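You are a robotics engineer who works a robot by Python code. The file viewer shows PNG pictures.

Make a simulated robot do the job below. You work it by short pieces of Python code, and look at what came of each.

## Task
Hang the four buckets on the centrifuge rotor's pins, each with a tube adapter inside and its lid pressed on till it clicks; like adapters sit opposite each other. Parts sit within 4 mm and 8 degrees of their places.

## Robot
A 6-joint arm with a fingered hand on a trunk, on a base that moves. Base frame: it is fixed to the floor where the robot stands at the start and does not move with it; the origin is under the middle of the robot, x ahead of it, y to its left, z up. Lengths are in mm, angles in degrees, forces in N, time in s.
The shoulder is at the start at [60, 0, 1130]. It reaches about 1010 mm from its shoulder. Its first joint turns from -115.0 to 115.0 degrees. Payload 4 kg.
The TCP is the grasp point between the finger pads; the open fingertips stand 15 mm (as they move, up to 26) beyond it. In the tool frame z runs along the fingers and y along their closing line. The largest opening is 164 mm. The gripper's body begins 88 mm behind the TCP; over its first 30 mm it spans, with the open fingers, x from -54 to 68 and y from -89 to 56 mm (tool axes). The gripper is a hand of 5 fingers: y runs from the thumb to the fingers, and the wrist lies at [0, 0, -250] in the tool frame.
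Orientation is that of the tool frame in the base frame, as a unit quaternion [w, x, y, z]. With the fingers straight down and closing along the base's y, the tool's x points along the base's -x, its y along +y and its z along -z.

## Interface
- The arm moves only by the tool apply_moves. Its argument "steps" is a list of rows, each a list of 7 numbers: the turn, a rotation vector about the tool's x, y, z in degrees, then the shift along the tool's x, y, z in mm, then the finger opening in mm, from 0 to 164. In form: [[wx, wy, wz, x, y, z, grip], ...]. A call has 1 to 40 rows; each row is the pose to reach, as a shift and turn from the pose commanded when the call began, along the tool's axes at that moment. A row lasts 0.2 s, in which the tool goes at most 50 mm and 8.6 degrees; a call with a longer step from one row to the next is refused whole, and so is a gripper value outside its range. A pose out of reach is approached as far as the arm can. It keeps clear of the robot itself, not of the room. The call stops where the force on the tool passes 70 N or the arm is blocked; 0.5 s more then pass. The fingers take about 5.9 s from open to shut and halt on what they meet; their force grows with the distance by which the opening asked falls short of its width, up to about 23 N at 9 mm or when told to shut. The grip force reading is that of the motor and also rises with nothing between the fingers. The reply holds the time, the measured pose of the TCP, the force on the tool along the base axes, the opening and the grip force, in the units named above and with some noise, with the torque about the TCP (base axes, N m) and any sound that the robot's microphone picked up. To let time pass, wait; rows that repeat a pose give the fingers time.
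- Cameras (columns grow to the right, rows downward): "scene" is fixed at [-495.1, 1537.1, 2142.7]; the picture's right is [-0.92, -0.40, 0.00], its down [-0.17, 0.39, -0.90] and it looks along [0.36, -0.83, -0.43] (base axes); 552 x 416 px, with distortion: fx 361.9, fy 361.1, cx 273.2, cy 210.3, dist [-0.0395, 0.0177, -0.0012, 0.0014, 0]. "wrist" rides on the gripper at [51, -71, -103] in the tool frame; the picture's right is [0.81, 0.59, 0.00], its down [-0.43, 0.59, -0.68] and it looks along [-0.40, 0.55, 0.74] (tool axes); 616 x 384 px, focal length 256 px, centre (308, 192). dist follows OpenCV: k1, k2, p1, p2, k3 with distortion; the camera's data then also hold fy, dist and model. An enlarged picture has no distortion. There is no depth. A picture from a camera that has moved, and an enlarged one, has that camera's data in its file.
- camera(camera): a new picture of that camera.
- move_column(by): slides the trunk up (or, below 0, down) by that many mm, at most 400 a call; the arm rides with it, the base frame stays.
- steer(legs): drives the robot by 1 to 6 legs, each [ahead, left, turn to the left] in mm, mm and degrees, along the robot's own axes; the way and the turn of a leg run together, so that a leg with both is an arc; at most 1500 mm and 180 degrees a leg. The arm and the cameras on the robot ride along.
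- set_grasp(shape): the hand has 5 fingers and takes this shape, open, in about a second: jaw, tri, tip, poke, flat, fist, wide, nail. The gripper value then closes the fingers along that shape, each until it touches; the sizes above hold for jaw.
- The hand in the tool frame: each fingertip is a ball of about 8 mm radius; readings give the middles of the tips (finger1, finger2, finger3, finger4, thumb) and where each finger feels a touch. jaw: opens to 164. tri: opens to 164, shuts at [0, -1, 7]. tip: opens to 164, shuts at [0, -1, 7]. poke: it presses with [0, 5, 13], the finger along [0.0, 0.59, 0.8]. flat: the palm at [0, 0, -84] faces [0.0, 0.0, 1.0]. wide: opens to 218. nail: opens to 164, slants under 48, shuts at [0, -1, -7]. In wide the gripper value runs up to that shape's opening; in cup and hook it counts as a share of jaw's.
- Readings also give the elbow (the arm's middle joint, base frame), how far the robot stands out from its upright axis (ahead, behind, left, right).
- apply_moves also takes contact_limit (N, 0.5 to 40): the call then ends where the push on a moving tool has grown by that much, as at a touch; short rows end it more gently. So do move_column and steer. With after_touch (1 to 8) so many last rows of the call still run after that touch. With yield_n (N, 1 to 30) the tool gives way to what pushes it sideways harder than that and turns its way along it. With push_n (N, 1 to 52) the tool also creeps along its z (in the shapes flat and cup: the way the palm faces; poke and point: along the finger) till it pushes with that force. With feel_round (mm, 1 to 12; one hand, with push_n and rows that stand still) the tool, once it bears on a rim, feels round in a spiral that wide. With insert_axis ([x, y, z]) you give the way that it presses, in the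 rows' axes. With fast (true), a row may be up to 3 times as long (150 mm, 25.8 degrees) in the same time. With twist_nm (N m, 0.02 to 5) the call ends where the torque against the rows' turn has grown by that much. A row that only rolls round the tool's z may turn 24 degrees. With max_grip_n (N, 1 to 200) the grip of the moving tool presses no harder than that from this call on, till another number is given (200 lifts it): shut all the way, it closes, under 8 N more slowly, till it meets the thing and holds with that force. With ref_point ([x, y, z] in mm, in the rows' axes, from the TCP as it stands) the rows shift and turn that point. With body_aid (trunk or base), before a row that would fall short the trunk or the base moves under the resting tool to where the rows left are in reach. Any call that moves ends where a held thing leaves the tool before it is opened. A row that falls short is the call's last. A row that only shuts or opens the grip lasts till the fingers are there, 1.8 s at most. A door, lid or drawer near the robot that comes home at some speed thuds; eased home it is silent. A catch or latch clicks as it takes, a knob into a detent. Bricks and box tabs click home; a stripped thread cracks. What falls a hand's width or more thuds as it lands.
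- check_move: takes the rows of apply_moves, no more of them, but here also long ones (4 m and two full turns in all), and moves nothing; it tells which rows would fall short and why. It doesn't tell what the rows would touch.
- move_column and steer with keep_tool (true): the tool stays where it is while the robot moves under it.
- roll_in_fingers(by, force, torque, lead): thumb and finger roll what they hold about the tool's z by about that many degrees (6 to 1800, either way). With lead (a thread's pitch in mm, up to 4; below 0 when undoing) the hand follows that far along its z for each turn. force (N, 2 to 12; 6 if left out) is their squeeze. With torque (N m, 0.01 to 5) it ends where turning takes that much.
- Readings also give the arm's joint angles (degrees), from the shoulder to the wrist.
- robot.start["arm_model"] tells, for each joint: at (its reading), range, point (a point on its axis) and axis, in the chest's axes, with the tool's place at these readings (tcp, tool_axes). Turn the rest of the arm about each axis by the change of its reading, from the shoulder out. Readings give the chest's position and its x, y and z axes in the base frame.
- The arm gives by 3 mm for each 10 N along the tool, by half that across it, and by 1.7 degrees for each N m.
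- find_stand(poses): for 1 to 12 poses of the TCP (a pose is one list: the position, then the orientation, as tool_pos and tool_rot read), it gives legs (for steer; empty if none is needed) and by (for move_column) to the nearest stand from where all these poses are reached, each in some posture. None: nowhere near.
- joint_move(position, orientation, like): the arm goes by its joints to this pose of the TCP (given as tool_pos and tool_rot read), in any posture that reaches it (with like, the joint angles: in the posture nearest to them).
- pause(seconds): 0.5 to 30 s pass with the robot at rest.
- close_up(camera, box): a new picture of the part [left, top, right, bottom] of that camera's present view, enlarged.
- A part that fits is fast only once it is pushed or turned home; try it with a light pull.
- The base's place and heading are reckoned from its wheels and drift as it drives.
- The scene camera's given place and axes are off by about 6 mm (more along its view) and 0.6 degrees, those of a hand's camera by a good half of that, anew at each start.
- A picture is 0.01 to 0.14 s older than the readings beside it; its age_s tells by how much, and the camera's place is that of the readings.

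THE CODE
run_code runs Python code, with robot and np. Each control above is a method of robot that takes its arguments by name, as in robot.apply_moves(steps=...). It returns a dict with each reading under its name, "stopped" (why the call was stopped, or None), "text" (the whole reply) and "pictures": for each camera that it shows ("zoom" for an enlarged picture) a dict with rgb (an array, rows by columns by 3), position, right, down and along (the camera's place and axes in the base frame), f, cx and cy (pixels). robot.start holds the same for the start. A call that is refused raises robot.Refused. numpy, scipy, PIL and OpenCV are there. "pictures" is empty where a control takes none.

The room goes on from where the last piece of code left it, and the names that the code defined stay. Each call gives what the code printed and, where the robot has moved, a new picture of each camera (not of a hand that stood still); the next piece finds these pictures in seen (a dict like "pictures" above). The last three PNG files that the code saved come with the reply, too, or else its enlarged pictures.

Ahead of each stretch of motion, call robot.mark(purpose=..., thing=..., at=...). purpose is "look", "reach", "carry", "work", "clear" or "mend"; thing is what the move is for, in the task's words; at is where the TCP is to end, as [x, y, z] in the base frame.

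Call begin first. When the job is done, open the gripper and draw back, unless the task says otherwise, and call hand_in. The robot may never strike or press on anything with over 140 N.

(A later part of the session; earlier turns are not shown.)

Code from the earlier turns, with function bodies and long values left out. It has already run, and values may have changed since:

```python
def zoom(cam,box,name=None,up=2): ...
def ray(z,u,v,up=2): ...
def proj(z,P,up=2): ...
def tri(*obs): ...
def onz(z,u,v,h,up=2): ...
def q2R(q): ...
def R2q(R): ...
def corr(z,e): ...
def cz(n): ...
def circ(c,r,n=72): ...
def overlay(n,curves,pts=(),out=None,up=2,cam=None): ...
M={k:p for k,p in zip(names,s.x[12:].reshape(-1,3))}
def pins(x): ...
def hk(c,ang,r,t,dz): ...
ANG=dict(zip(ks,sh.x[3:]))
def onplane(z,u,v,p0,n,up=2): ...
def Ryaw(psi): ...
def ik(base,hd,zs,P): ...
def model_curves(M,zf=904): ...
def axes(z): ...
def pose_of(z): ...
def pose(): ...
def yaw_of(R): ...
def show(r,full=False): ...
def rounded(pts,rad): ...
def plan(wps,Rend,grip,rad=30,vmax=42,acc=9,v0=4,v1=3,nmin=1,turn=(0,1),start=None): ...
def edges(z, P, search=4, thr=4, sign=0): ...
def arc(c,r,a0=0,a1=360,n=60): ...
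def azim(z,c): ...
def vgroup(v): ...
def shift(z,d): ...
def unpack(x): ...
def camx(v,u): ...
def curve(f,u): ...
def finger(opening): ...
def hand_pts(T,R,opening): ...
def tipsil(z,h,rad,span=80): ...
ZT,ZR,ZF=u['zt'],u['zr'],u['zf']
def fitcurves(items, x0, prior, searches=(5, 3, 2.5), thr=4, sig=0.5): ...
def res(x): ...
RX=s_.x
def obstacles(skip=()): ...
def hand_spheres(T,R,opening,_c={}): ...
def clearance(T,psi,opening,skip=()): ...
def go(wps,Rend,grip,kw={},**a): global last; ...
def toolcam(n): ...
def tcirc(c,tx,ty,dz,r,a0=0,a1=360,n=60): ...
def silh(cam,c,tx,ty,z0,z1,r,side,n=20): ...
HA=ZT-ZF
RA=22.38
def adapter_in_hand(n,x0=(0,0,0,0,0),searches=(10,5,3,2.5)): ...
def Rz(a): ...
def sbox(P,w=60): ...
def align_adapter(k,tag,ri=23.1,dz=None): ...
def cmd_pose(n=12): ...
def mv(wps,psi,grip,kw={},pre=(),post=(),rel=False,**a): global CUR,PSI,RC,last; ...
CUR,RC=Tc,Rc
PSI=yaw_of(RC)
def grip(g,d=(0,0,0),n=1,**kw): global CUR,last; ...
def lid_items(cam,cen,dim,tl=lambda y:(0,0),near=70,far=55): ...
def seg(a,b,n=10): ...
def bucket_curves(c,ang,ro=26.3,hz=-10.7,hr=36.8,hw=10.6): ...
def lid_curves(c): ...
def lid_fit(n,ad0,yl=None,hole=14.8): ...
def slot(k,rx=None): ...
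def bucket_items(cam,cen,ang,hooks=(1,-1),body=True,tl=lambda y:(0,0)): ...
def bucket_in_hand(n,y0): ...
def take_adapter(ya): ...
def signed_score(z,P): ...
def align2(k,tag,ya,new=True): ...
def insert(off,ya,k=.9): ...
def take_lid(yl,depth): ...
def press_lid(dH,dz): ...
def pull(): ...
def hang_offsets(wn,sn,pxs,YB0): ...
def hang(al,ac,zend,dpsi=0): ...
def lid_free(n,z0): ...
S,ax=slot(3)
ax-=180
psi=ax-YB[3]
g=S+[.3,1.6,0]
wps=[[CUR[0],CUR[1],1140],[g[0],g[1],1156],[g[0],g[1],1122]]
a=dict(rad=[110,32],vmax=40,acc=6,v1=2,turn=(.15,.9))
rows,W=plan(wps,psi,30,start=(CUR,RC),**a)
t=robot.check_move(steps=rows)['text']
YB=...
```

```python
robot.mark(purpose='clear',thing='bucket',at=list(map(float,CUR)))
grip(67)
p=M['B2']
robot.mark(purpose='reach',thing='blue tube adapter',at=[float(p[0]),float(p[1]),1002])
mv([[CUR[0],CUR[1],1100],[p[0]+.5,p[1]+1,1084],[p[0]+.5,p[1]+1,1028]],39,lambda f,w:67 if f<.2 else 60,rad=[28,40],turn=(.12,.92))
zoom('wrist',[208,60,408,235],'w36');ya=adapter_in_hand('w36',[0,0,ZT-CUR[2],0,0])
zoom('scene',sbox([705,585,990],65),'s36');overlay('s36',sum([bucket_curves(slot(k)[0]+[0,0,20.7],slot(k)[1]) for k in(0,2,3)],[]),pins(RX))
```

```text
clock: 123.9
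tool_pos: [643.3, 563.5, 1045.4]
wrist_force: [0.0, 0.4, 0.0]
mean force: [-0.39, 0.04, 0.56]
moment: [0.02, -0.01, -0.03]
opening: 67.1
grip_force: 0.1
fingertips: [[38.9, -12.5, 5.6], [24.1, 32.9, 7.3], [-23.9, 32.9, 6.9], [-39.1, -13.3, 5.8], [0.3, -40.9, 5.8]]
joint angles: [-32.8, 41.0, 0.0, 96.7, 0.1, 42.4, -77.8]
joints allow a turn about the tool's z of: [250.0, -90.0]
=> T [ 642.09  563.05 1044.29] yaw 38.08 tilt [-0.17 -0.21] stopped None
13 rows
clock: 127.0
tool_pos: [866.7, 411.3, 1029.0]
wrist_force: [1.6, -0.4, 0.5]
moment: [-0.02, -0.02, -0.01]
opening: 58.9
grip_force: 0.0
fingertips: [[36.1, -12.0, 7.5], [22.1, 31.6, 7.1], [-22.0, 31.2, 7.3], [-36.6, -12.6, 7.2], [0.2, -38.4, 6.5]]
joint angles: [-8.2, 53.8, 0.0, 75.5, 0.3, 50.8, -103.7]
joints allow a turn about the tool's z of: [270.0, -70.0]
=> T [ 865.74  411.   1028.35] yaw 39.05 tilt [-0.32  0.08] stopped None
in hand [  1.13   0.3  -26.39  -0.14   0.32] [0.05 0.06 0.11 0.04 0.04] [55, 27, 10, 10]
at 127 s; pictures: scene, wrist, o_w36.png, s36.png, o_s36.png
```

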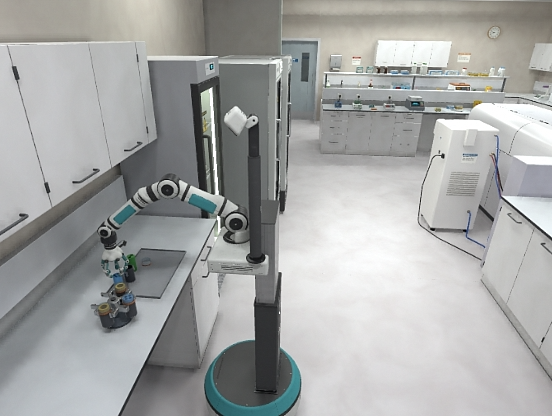

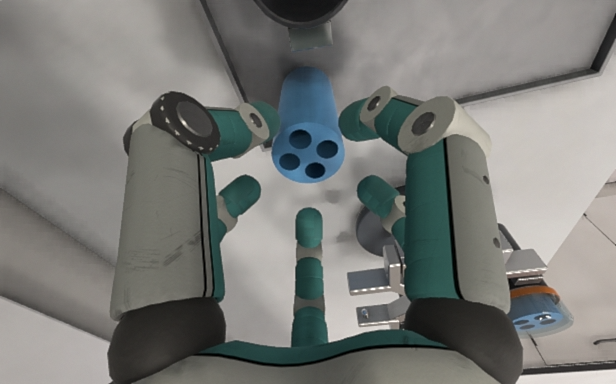

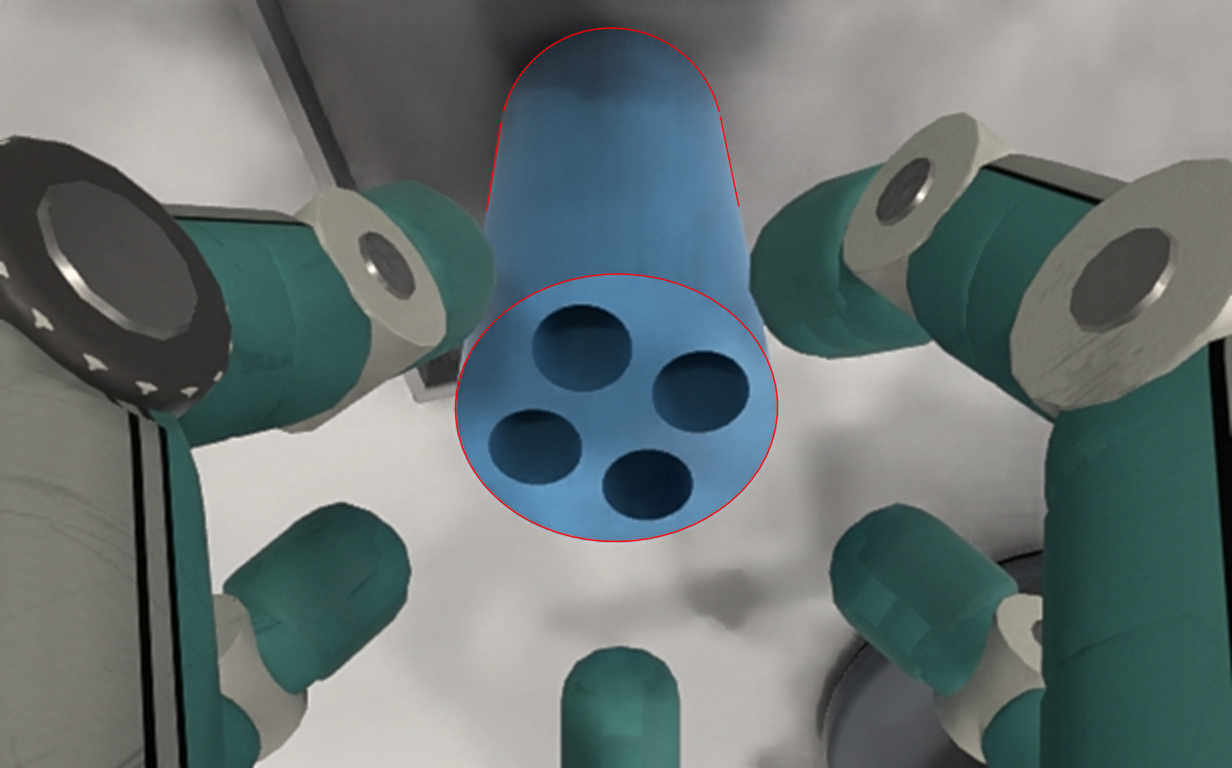

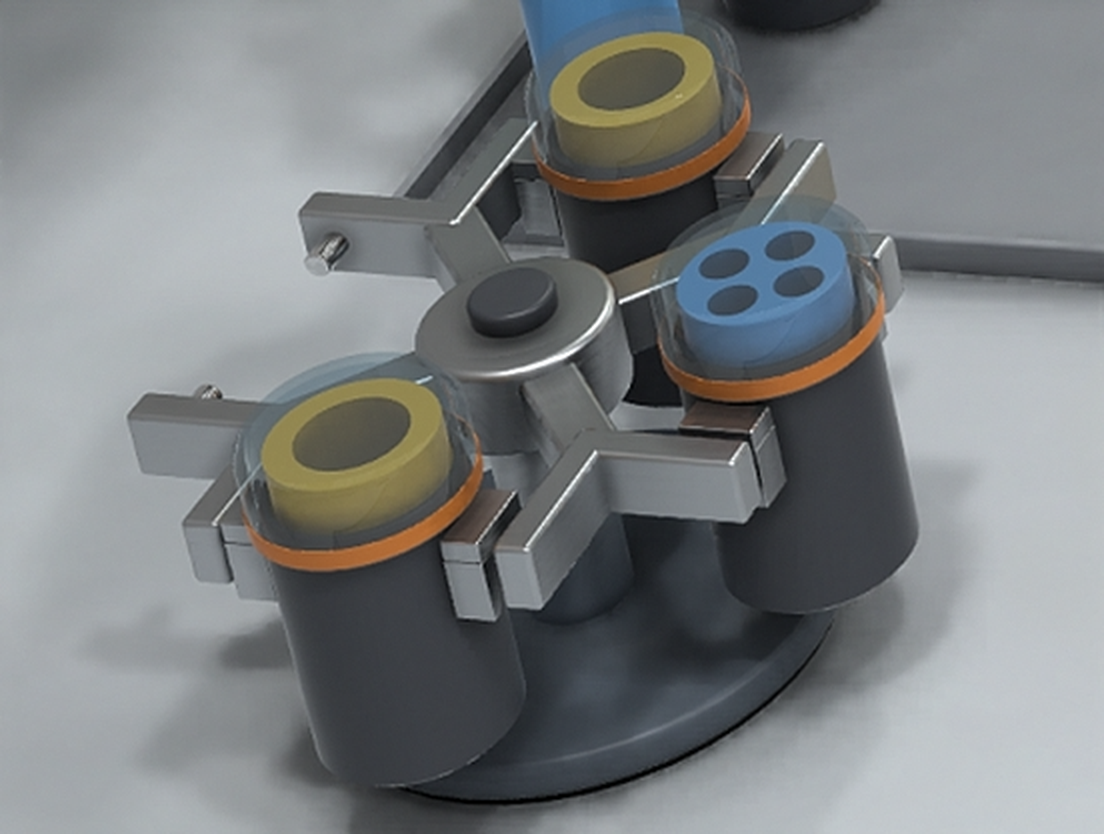

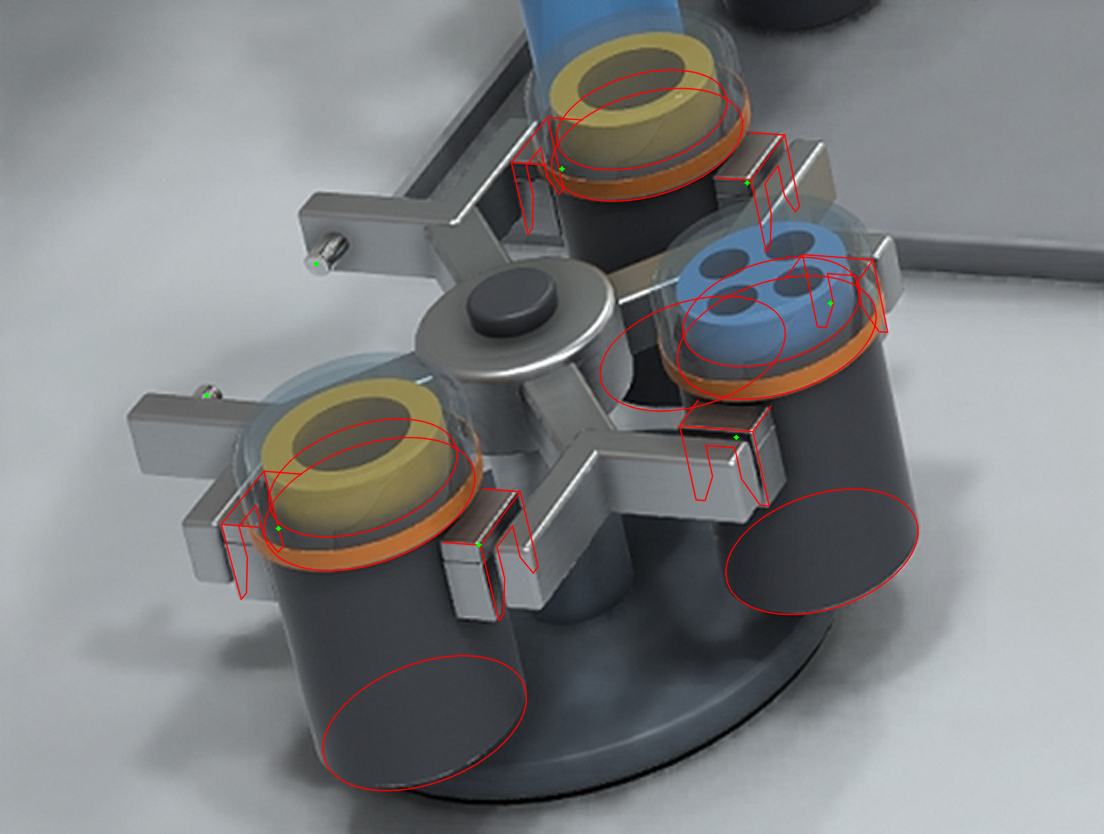

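```python
print(clearance([*M['kB'][:2],1008],54,60,['kB','B2']),clearance([*M['kB'][:2],1015],54,70,['kB','B2']))
take_adapter(ya+[0,0,.3,0,0])
p=M['kB']+[.7,1,0]
robot.mark(purpose='carry',thing='blue tube adapter',at=[float(p[0]),float(p[1]),1008])
mv([[CUR[0],CUR[1],1120],[p[0],p[1],1120],[p[0],p[1],1095.5]],54,30,rad=[35,22],turn=(.25,.9),v1=2)
zoom('wrist',[228,55,388,225],'w37');ya=adapter_in_hand('w37',[0,0,.5,0,0])
off=align2('kB','38',ya)
overlay('w37',[tcirc(ya[:3],ya[3],ya[4],0,RA),tcirc(ya[:3],ya[3],ya[4],-HA,RA)],cam=toolcam('w37'))
```

```text
(22.3, 'G') (24.1, 'G')
4 rows
clock: 128.0
tool_pos: [866.6, 410.5, 1001.1]
wrist_force: [0.0, -0.8, 0.5]
moment: [-0.01, 0.0, 0.01]
opening: 58.9
grip_force: 0.1
fingertips: [[36.1, -12.0, 7.5], [22.1, 31.6, 7.1], [-22.0, 31.2, 7.3], [-36.6, -12.6, 7.2], [0.2, -38.4, 6.5]]
joint angles: [-8.2, 56.6, 0.0, 74.7, 0.3, 48.8, -103.7]
joints allow a turn about the tool's z of: [270.0, -70.0]
=> T [ 866.32  409.63 1002.27] yaw 39.17 tilt [-0.17  0.1 ] stopped None
clock: 129.4
tool_pos: [866.5, 410.4, 1000.9]
wrist_force: [-0.3, 0.8, -0.5]
mean force: [0.2, 0.07, 0.13]
moment: [0.03, 0.04, 0.05]
opening: 41.9
grip_force: 14.4
fingertips: [[25.3, -8.7, 6.6], [17.5, 21.9, 6.2], [-16.0, 22.1, 5.3], [-25.9, -8.0, 6.4], [0.1, -27.3, 6.1]]
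touch: [[19.9, -7.3, 6.3], [12.9, 18.0, 6.2], [-13.2, 18.1, 6.3], [-21.1, -7.2, 6.2], [-1.3, -22.2, 6.2]]
joint angles: [-8.2, 56.6, 0.0, 74.7, 0.3, 48.7, -103.7]
joints allow a turn about the tool's z of: [270.0, -70.0]
=> T [ 866.24  409.53 1002.06] yaw 39.17 tilt [-0.16  0.1 ] stopped None
10 rows
clock: 131.8
tool_pos: [874.2, 320.7, 1093.7]
wrist_force: [0.0, 0.1, -1.2]
moment: [0.02, 0.0, 0.0]
opening: 41.8
grip_force: 14.0
fingertips: [[25.2, -7.8, 5.4], [16.0, 22.0, 5.9], [-17.2, 22.3, 5.6], [-26.3, -9.3, 6.1], [0.1, -27.3, 6.1]]
touch: [[20.2, -6.6, 5.9], [12.0, 18.5, 6.2], [-13.1, 17.7, 6.1], [-21.5, -7.0, 6.7], [-0.4, -22.1, 6.6]]
joint angles: [-0.3, 43.5, 0.0, 83.4, 0.2, 52.9, -126.1]
joints allow a turn about the tool's z of: [290.0, -40.0]
=> T [ 873.75  320.61 1093.58] yaw 53.79 tilt [-0.05  0.18] stopped None
in hand [0.68 0.3  1.88 0.25 0.09] [0.04 0.06 0.08 0.03 0.03] [55, 30, 7, 8]
rim minus adapter bottom [ 1.23 -0.53 -6.86] [   0.35    0.3   -93.5     0.63   -1.02 -100.35    0.3    -0.31   26.66] [40, 47, 50, 40, 8, 8, 8, 7]
at 132 s; pictures: scene, wrist, o_w38.png, o_s38.png, o_w37.png
```

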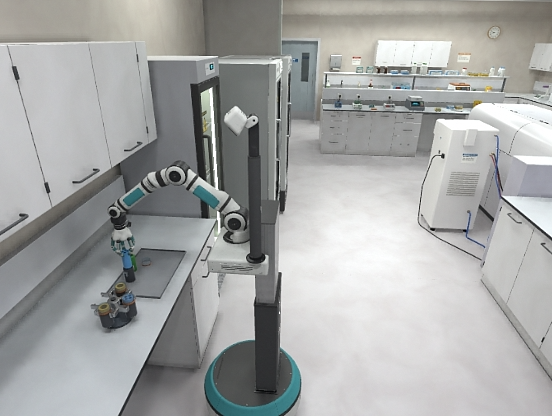

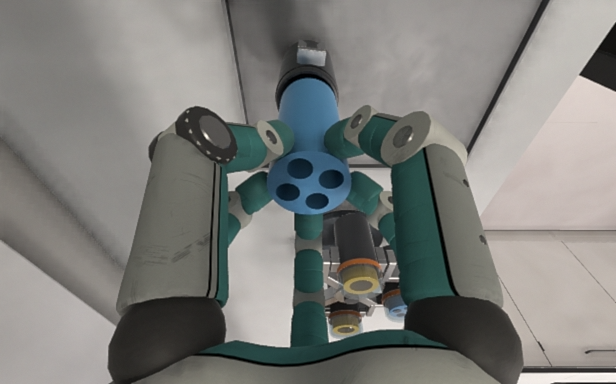

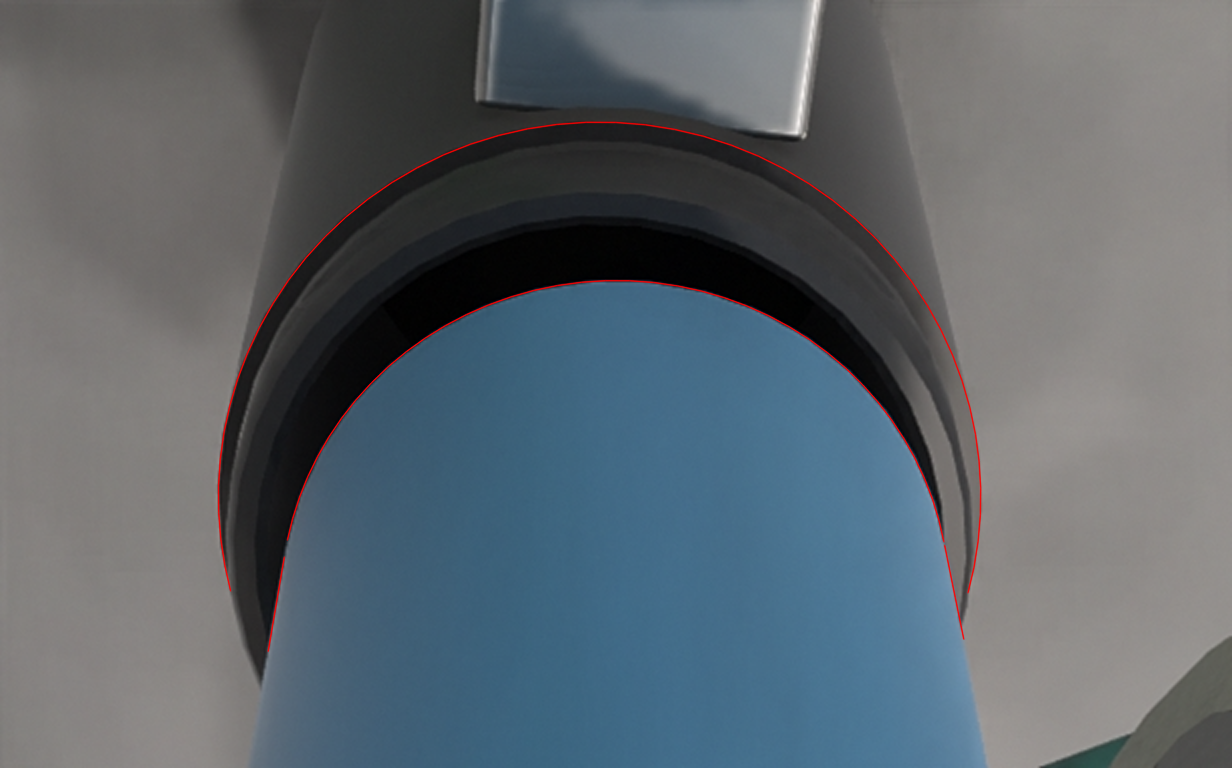

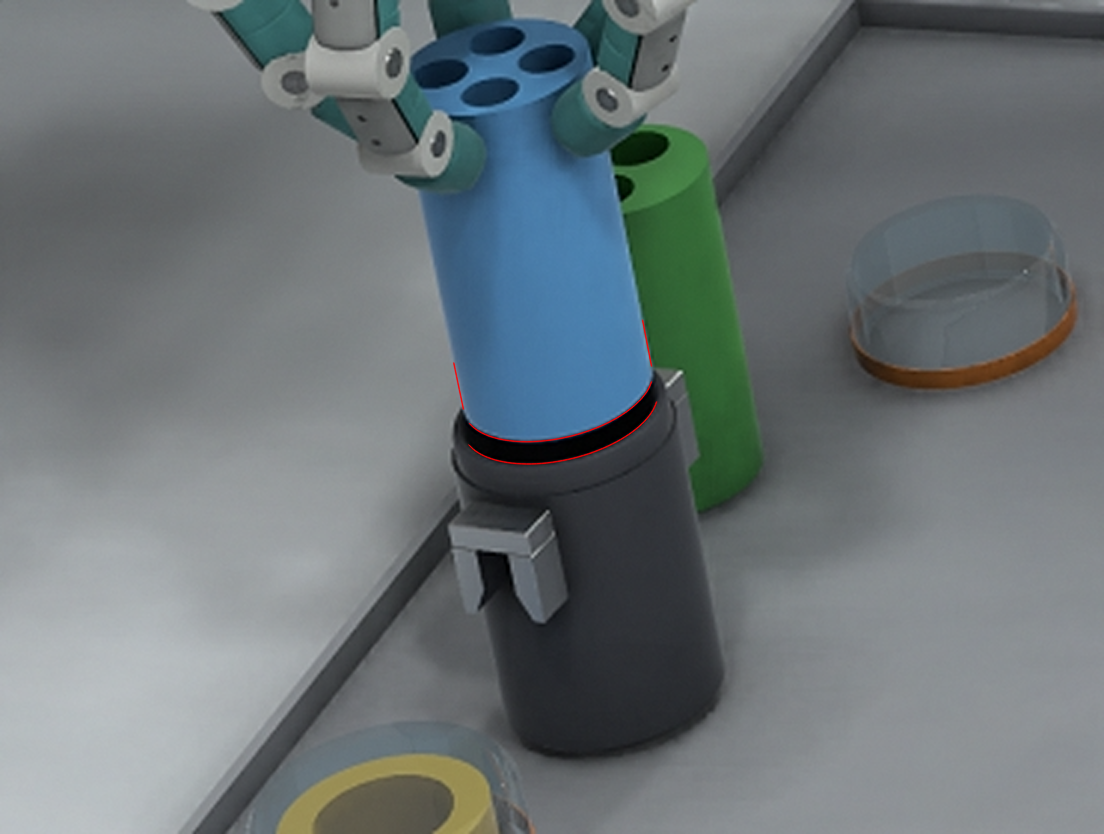

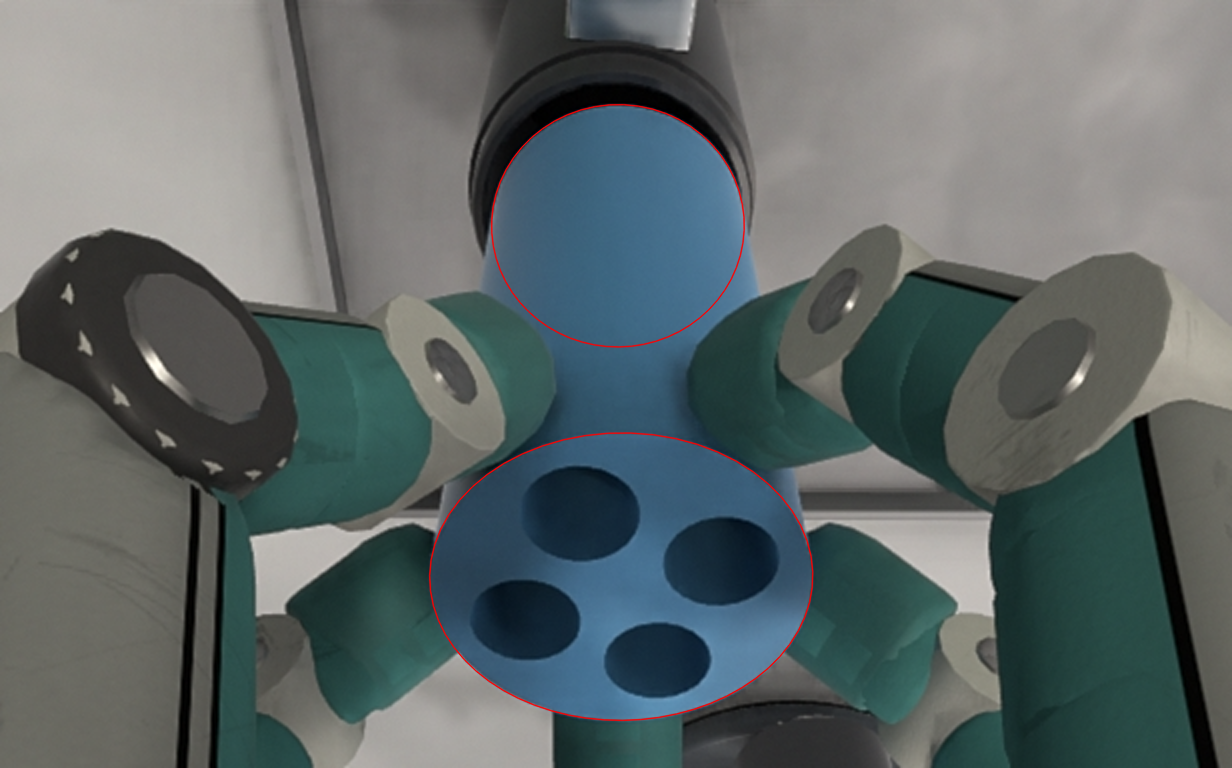

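```python
insert(off,ya)
assert pose()[0][2]<1013
KB=CUR.copy();M['B2']=np.array([*M['kB'][:2],1006.8])
robot.mark(purpose='clear',thing='blue tube adapter',at=list(map(float,CUR)))
grip(56)
p=M['L2']+[.5,-.3,0]
wps=[[CUR[0],CUR[1],1046],[p[0],p[1],1046],[p[0],p[1],954]];a=dict(rad=[22,26],vmax=32,acc=7,v1=2)
rows,W=plan(wps,54,70,start=(CUR,RC),nmin=40,**a);cl=min(clearance(w,54,70,['kB','B2','L2']) for w in W);print(cl)
assert cl[0]>10
robot.mark(purpose='reach',thing='lid',at=[float(p[0]),float(p[1]),929])
mv(wps,54,70,**a)
zoom('wrist',[208,65,408,235],'w39');yl=lid_free('w39',-46.6)
zoom('scene',sbox([890,230,960],55),'s39')
```

```text
22 rows
clock: 136.6
tool_pos: [875.1, 320.8, 1008.4]
wrist_force: [-0.1, 1.9, -1.4]
moment: [0.0, 0.0, 0.02]
opening: 41.8
grip_force: 13.7
fingertips: [[25.2, -7.8, 5.4], [16.0, 22.0, 5.9], [-16.4, 21.4, 5.9], [-26.7, -7.5, 5.7], [0.1, -27.3, 6.1]]
touch: [[19.5, -6.6, 6.1], [12.4, 18.3, 6.2], [-13.1, 19.0, 6.3], [-20.6, -7.0, 4.8], [-1.3, -22.1, 5.8]]
joint angles: [-0.2, 52.1, 0.0, 82.2, 0.2, 45.5, -126.3]
joints allow a turn about the tool's z of: [300.0, -40.0]
=> T [ 875.54  318.04 1010.07] yaw 53.74 tilt [0.07 0.07] stopped None
clock: 137.9
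tool_pos: [875.6, 320.6, 1008.5]
wrist_force: [0.0, 0.5, -0.9]
mean force: [-0.29, 0.33, -0.32]
moment: [0.01, -0.01, 0.0]
opening: 55.9
grip_force: 0.1
fingertips: [[33.9, -11.3, 7.0], [20.8, 29.1, 7.1], [-21.2, 29.2, 6.0], [-33.8, -11.1, 6.1], [-0.7, -36.6, 7.1]]
joint angles: [-0.2, 52.1, 0.0, 82.2, 0.2, 45.5, -126.3]
joints allow a turn about the tool's z of: [300.0, -40.0]
=> T [ 875.98  317.87 1010.2 ] yaw 53.73 tilt [0.09 0.03] stopped None
(14.6, 'G')
13 rows
clock: 141.6
tool_pos: [905.5, 152.3, 952.7]
wrist_force: [0.4, 0.1, -0.2]
moment: [0.0, 0.01, 0.02]
opening: 69.5
grip_force: 0.1
fingertips: [[41.6, -13.8, 7.6], [25.0, 34.9, 7.1], [-24.8, 34.9, 6.3], [-40.2, -13.7, 6.6], [0.3, -42.6, 7.7]]
joint angles: [15.5, 58.5, 0.0, 79.7, 0.3, 41.6, -142.0]
joints allow a turn about the tool's z of: [310.0, -30.0]
=> T [905.15 151.57 952.07] yaw 53.77 tilt [0.1  0.15] stopped None
lid [ -0.47  -2.01 -47.11] [0.04 0.05 0.09] [29, 17, 12, 27, 33] [ 0.13  0.   -1.6 ]
at 142 s; pictures: scene, wrist, w39.png, o_w39.png, s39.png
```

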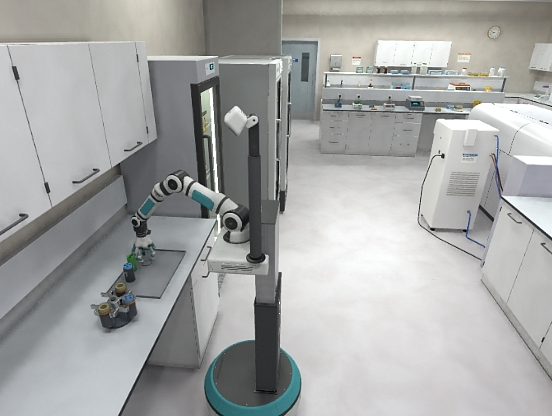

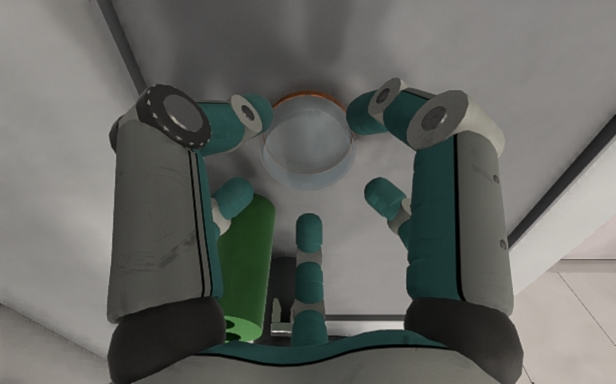

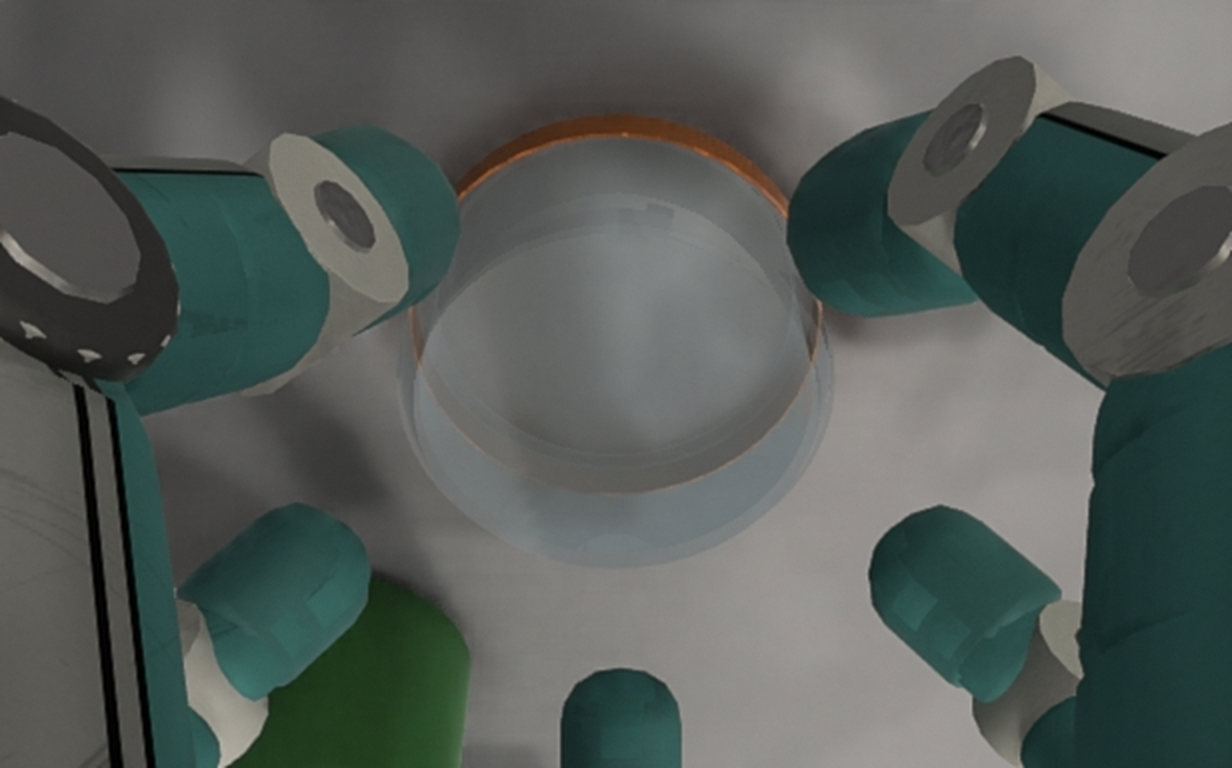

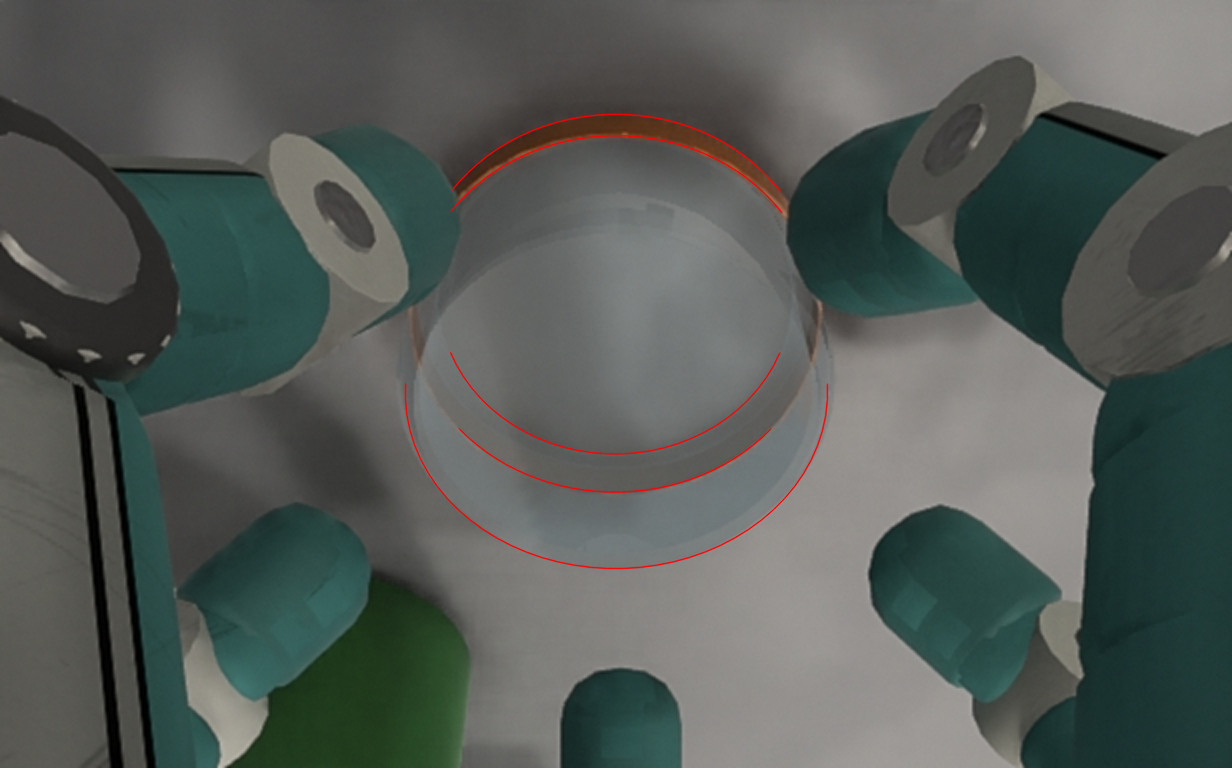

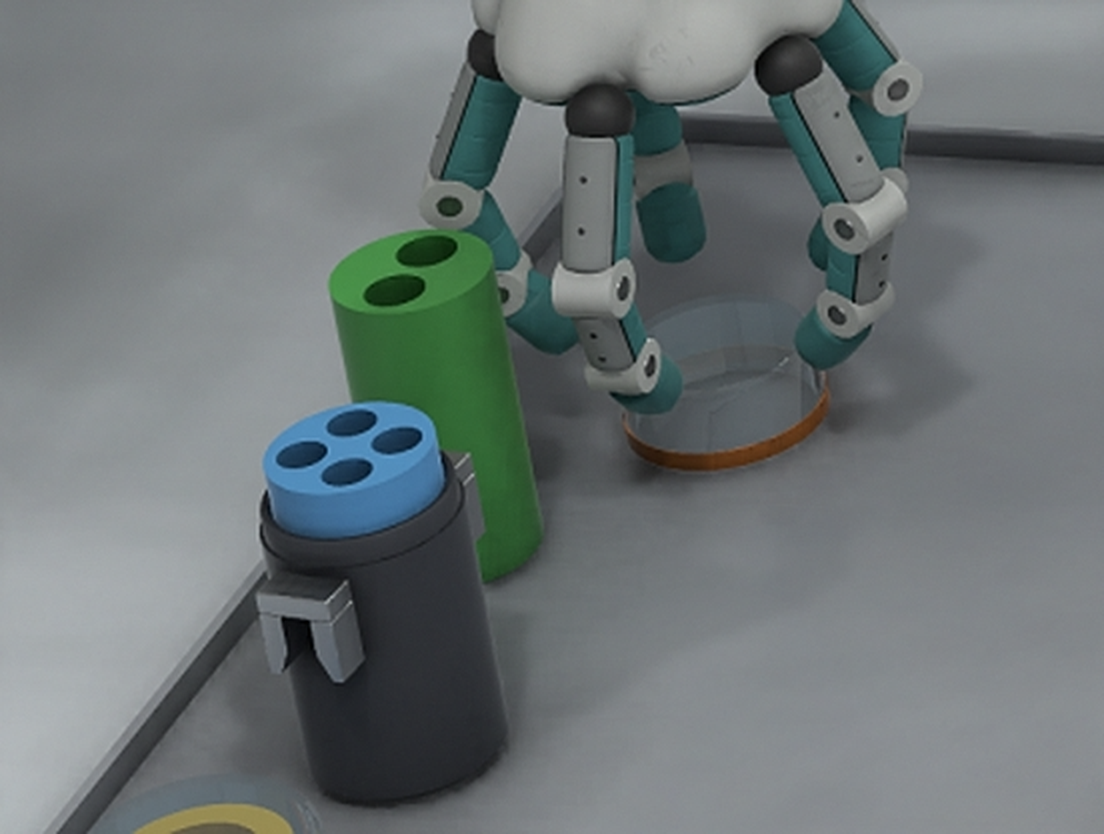

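```python
take_lid(yl,22.3)
p=KB
robot.mark(purpose='carry',thing='lid',at=[float(p[0]),float(p[1]),1032])
mv([[CUR[0],CUR[1],1053],[p[0],p[1],1053],[p[0],p[1],1032]],None,30,rad=[30,16],v1=2)
zoom('wrist',[208,65,408,235],'w40');zoom('scene',sbox(M['kB'],50),'s40')
y=lid_fit('w40',[0,0,1006.8-pose()[0][2]],[-.4,-.4,-22,0,0],hole=None)
```

```text
7 rows
clock: 143.3
tool_pos: [905.7, 152.6, 928.4]
wrist_force: [0.0, 0.1, 0.1]
moment: [0.01, 0.01, -0.01]
opening: 69.5
grip_force: 0.1
fingertips: [[41.6, -13.8, 7.6], [25.0, 34.9, 7.1], [-24.8, 34.9, 6.3], [-40.2, -13.7, 6.6], [0.3, -42.6, 7.7]]
joint angles: [15.6, 61.5, 0.0, 78.1, 0.3, 40.2, -142.2]
joints allow a turn about the tool's z of: [310.0, -30.0]
=> T [904.74 150.39 929.73] yaw 53.74 tilt [0.01 0.1 ] stopped None
clock: 144.6
tool_pos: [906.0, 152.4, 928.0]
wrist_force: [0.3, 0.5, 0.6]
mean force: [-0.08, -0.05, 0.71]
moment: [-0.04, 0.04, 0.03]
opening: 52.1
grip_force: 22.0
fingertips: [[31.5, -10.4, 6.1], [19.4, 27.3, 5.9], [-19.6, 28.3, 5.3], [-31.9, -10.4, 7.5], [0.7, -32.6, 5.3]]
touch: [[27.0, -9.2, 5.9], [17.3, 24.4, 5.7], [-17.9, 23.4, 6.2], [-28.4, -8.4, 7.1], [0.0, -28.0, 6.8]]
joint angles: [15.6, 61.6, 0.0, 78.0, 0.3, 40.2, -142.2]
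joints allow a turn about the tool's z of: [310.0, -30.0]
=> T [904.98 150.2  929.33] yaw 53.74 tilt [0.04 0.1 ] stopped None
12 rows
clock: 148.1
tool_pos: [876.0, 318.9, 1031.8]
wrist_force: [0.3, -0.7, -0.6]
moment: [0.0, 0.0, -0.03]
opening: 51.9
grip_force: 22.8
fingertips: [[31.5, -10.4, 6.1], [19.4, 27.3, 5.9], [-19.6, 28.3, 5.3], [-31.9, -10.4, 7.5], [0.7, -32.6, 5.3]]
touch: [[27.3, -9.2, 5.5], [17.4, 23.8, 5.9], [-18.3, 23.9, 6.7], [-27.8, -8.5, 7.1], [-0.6, -27.5, 5.5]]
joint angles: [-0.1, 49.6, 0.0, 83.0, 0.2, 47.2, -126.3]
joints allow a turn about the tool's z of: [300.0, -40.0]
=> T [ 874.68  316.86 1031.81] yaw 53.78 tilt [0.07 0.03] stopped None
lid [ -0.08  -0.28 -21.86   0.45   0.6 ] adapter [  2.5    1.68 -23.61] [30, 30, 30, 22, 30, 51]
at 148 s; pictures: scene, wrist, w40.png, s40.png, o_w40.png
```

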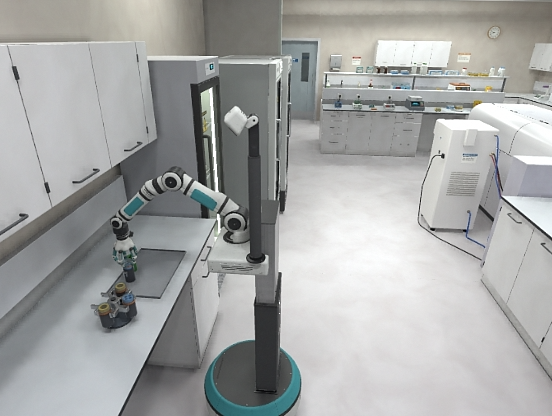

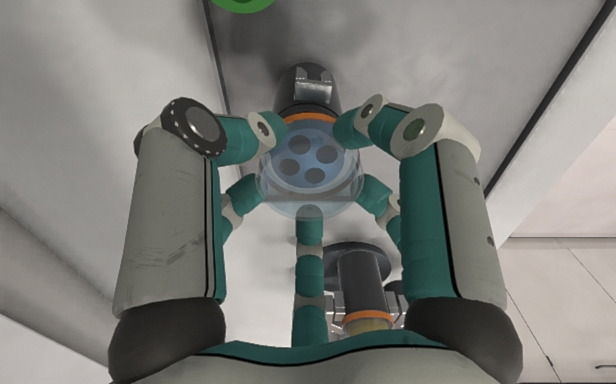

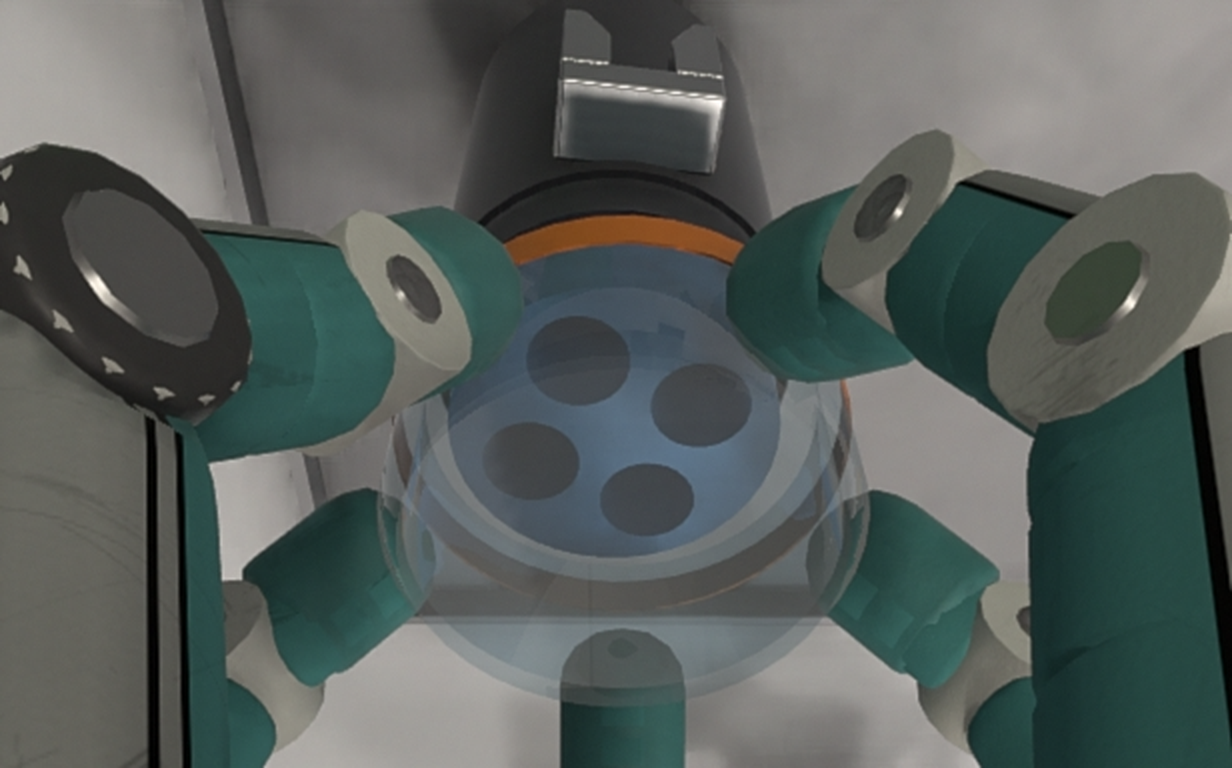

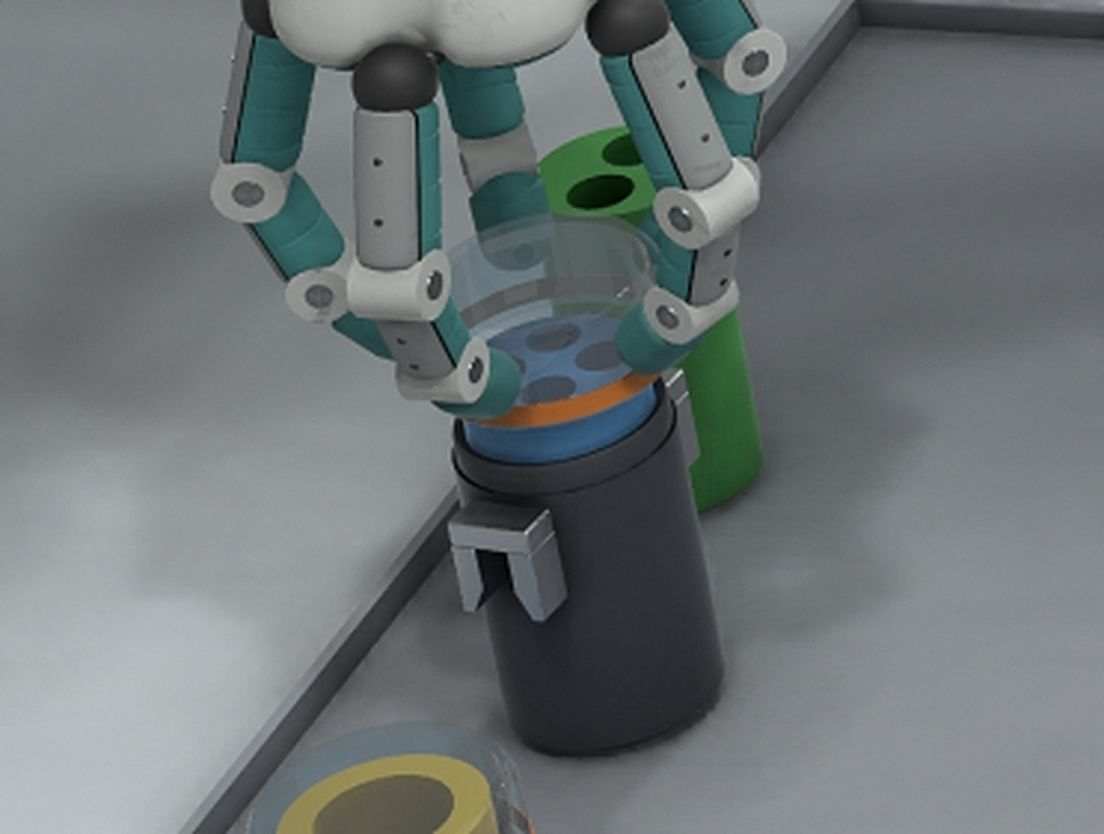

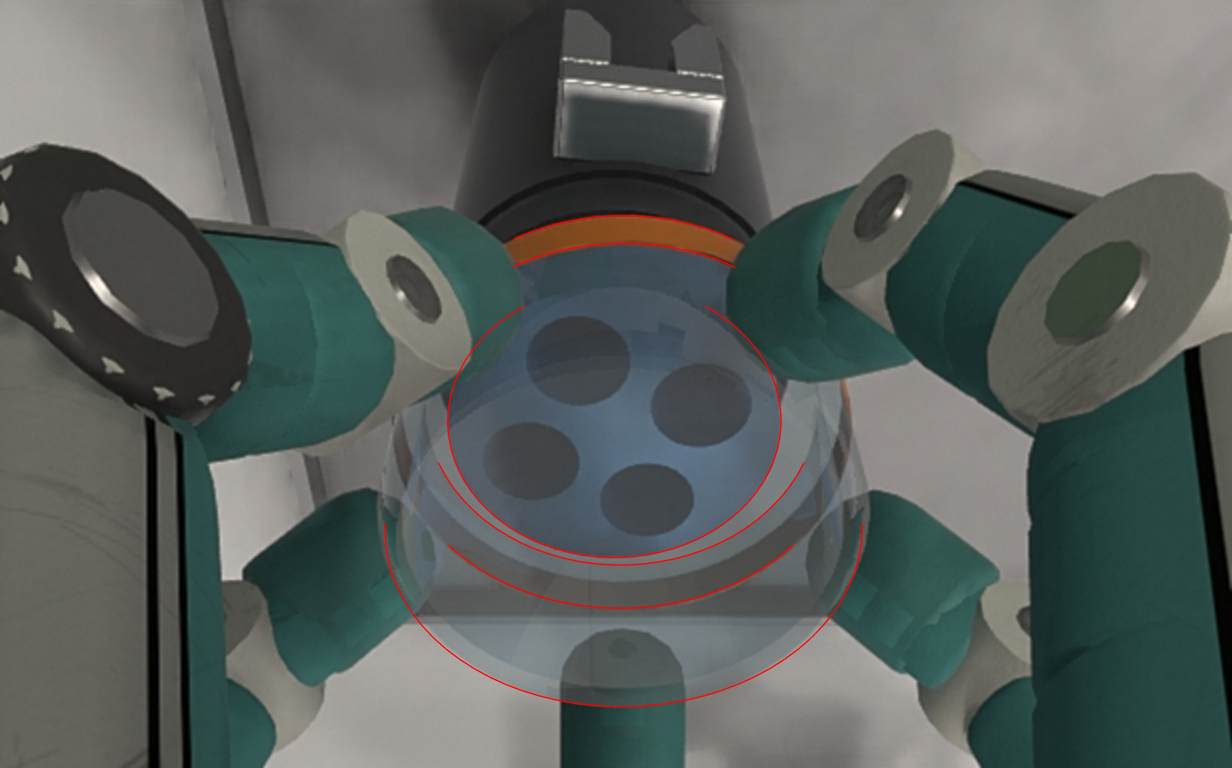

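```python
ok=press_lid((1.9,1.3),19.8-(y[7]-y[2])+.5)
if ok: pull()
zoom('wrist',[208,65,408,235],'w41');zoom('scene',sbox(M['kB'],50),'s41')
y2=lid_fit('w41',[0,0,y[2]+19.8],y[:5],hole=None)
```

```text
11 rows
clock: 150.8
tool_pos: [875.2, 321.4, 1010.0]
wrist_force: [-0.8, -0.2, 1.8]
moment: [0.03, 0.06, 0.0]
opening: 51.9
grip_force: 23.4
fingertips: [[31.5, -10.4, 6.1], [19.4, 27.3, 5.9], [-19.6, 28.3, 5.3], [-31.9, -10.4, 7.5], [0.7, -32.6, 5.3]]
touch: [[27.4, -9.2, 6.2], [17.4, 24.3, 5.9], [-18.0, 24.3, 6.1], [-27.8, -8.7, 7.5], [0.5, -28.5, 5.5]]
joint angles: [-0.3, 52.2, 0.0, 81.8, 0.2, 45.9, -126.2]
joints allow a turn about the tool's z of: [290.0, -40.0]
heard: snap
stopped in row 11: the force on the tool changed by as much as was asked; the commanded pose now lies on the row's line, as far along as the tool got
=> T [ 875.89  321.01 1010.11] yaw 53.88 tilt [-0.01  0.14] stopped stopped in row 11: the force on the tool changed by as much as was asked; the commanded pose now lies on the row's line, as far along as the tool got
cmd [ 875.52  322.92 1009.97] yaw 54.01 tilt [0.03 0.  ] 12 rms 0.34
6 rows
clock: 152.0
tool_pos: [875.7, 322.4, 1015.9]
wrist_force: [0.2, -0.3, -3.6]
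mean force: [0.29, 0.11, -2.66]
moment: [0.0, 0.0, 0.0]
opening: 51.9
grip_force: 23.2
fingertips: [[31.5, -10.4, 6.1], [19.4, 27.3, 5.9], [-19.6, 28.3, 5.3], [-31.9, -10.4, 7.5], [0.7, -32.6, 5.3]]
touch: [[26.9, -8.4, 6.3], [17.5, 24.0, 6.2], [-18.1, 23.6, 5.8], [-27.8, -7.6, 7.5], [-0.6, -27.4, 5.2]]
joint angles: [-0.4, 51.4, 0.0, 82.2, 0.1, 46.2, -126.0]
joints allow a turn about the tool's z of: [290.0, -40.0]
=> T [ 875.79  320.18 1016.33] yaw 53.77 tilt [0.06 0.04] stopped None
lid [  0.58   0.05 -22.73  -2.6    1.01] adapter [-0.58 -0.52 -0.8 ] [28, 26, 5, 8, 35, 44]
at 152 s; pictures: scene, wrist, w41.png, s41.png, o_w41.png
```

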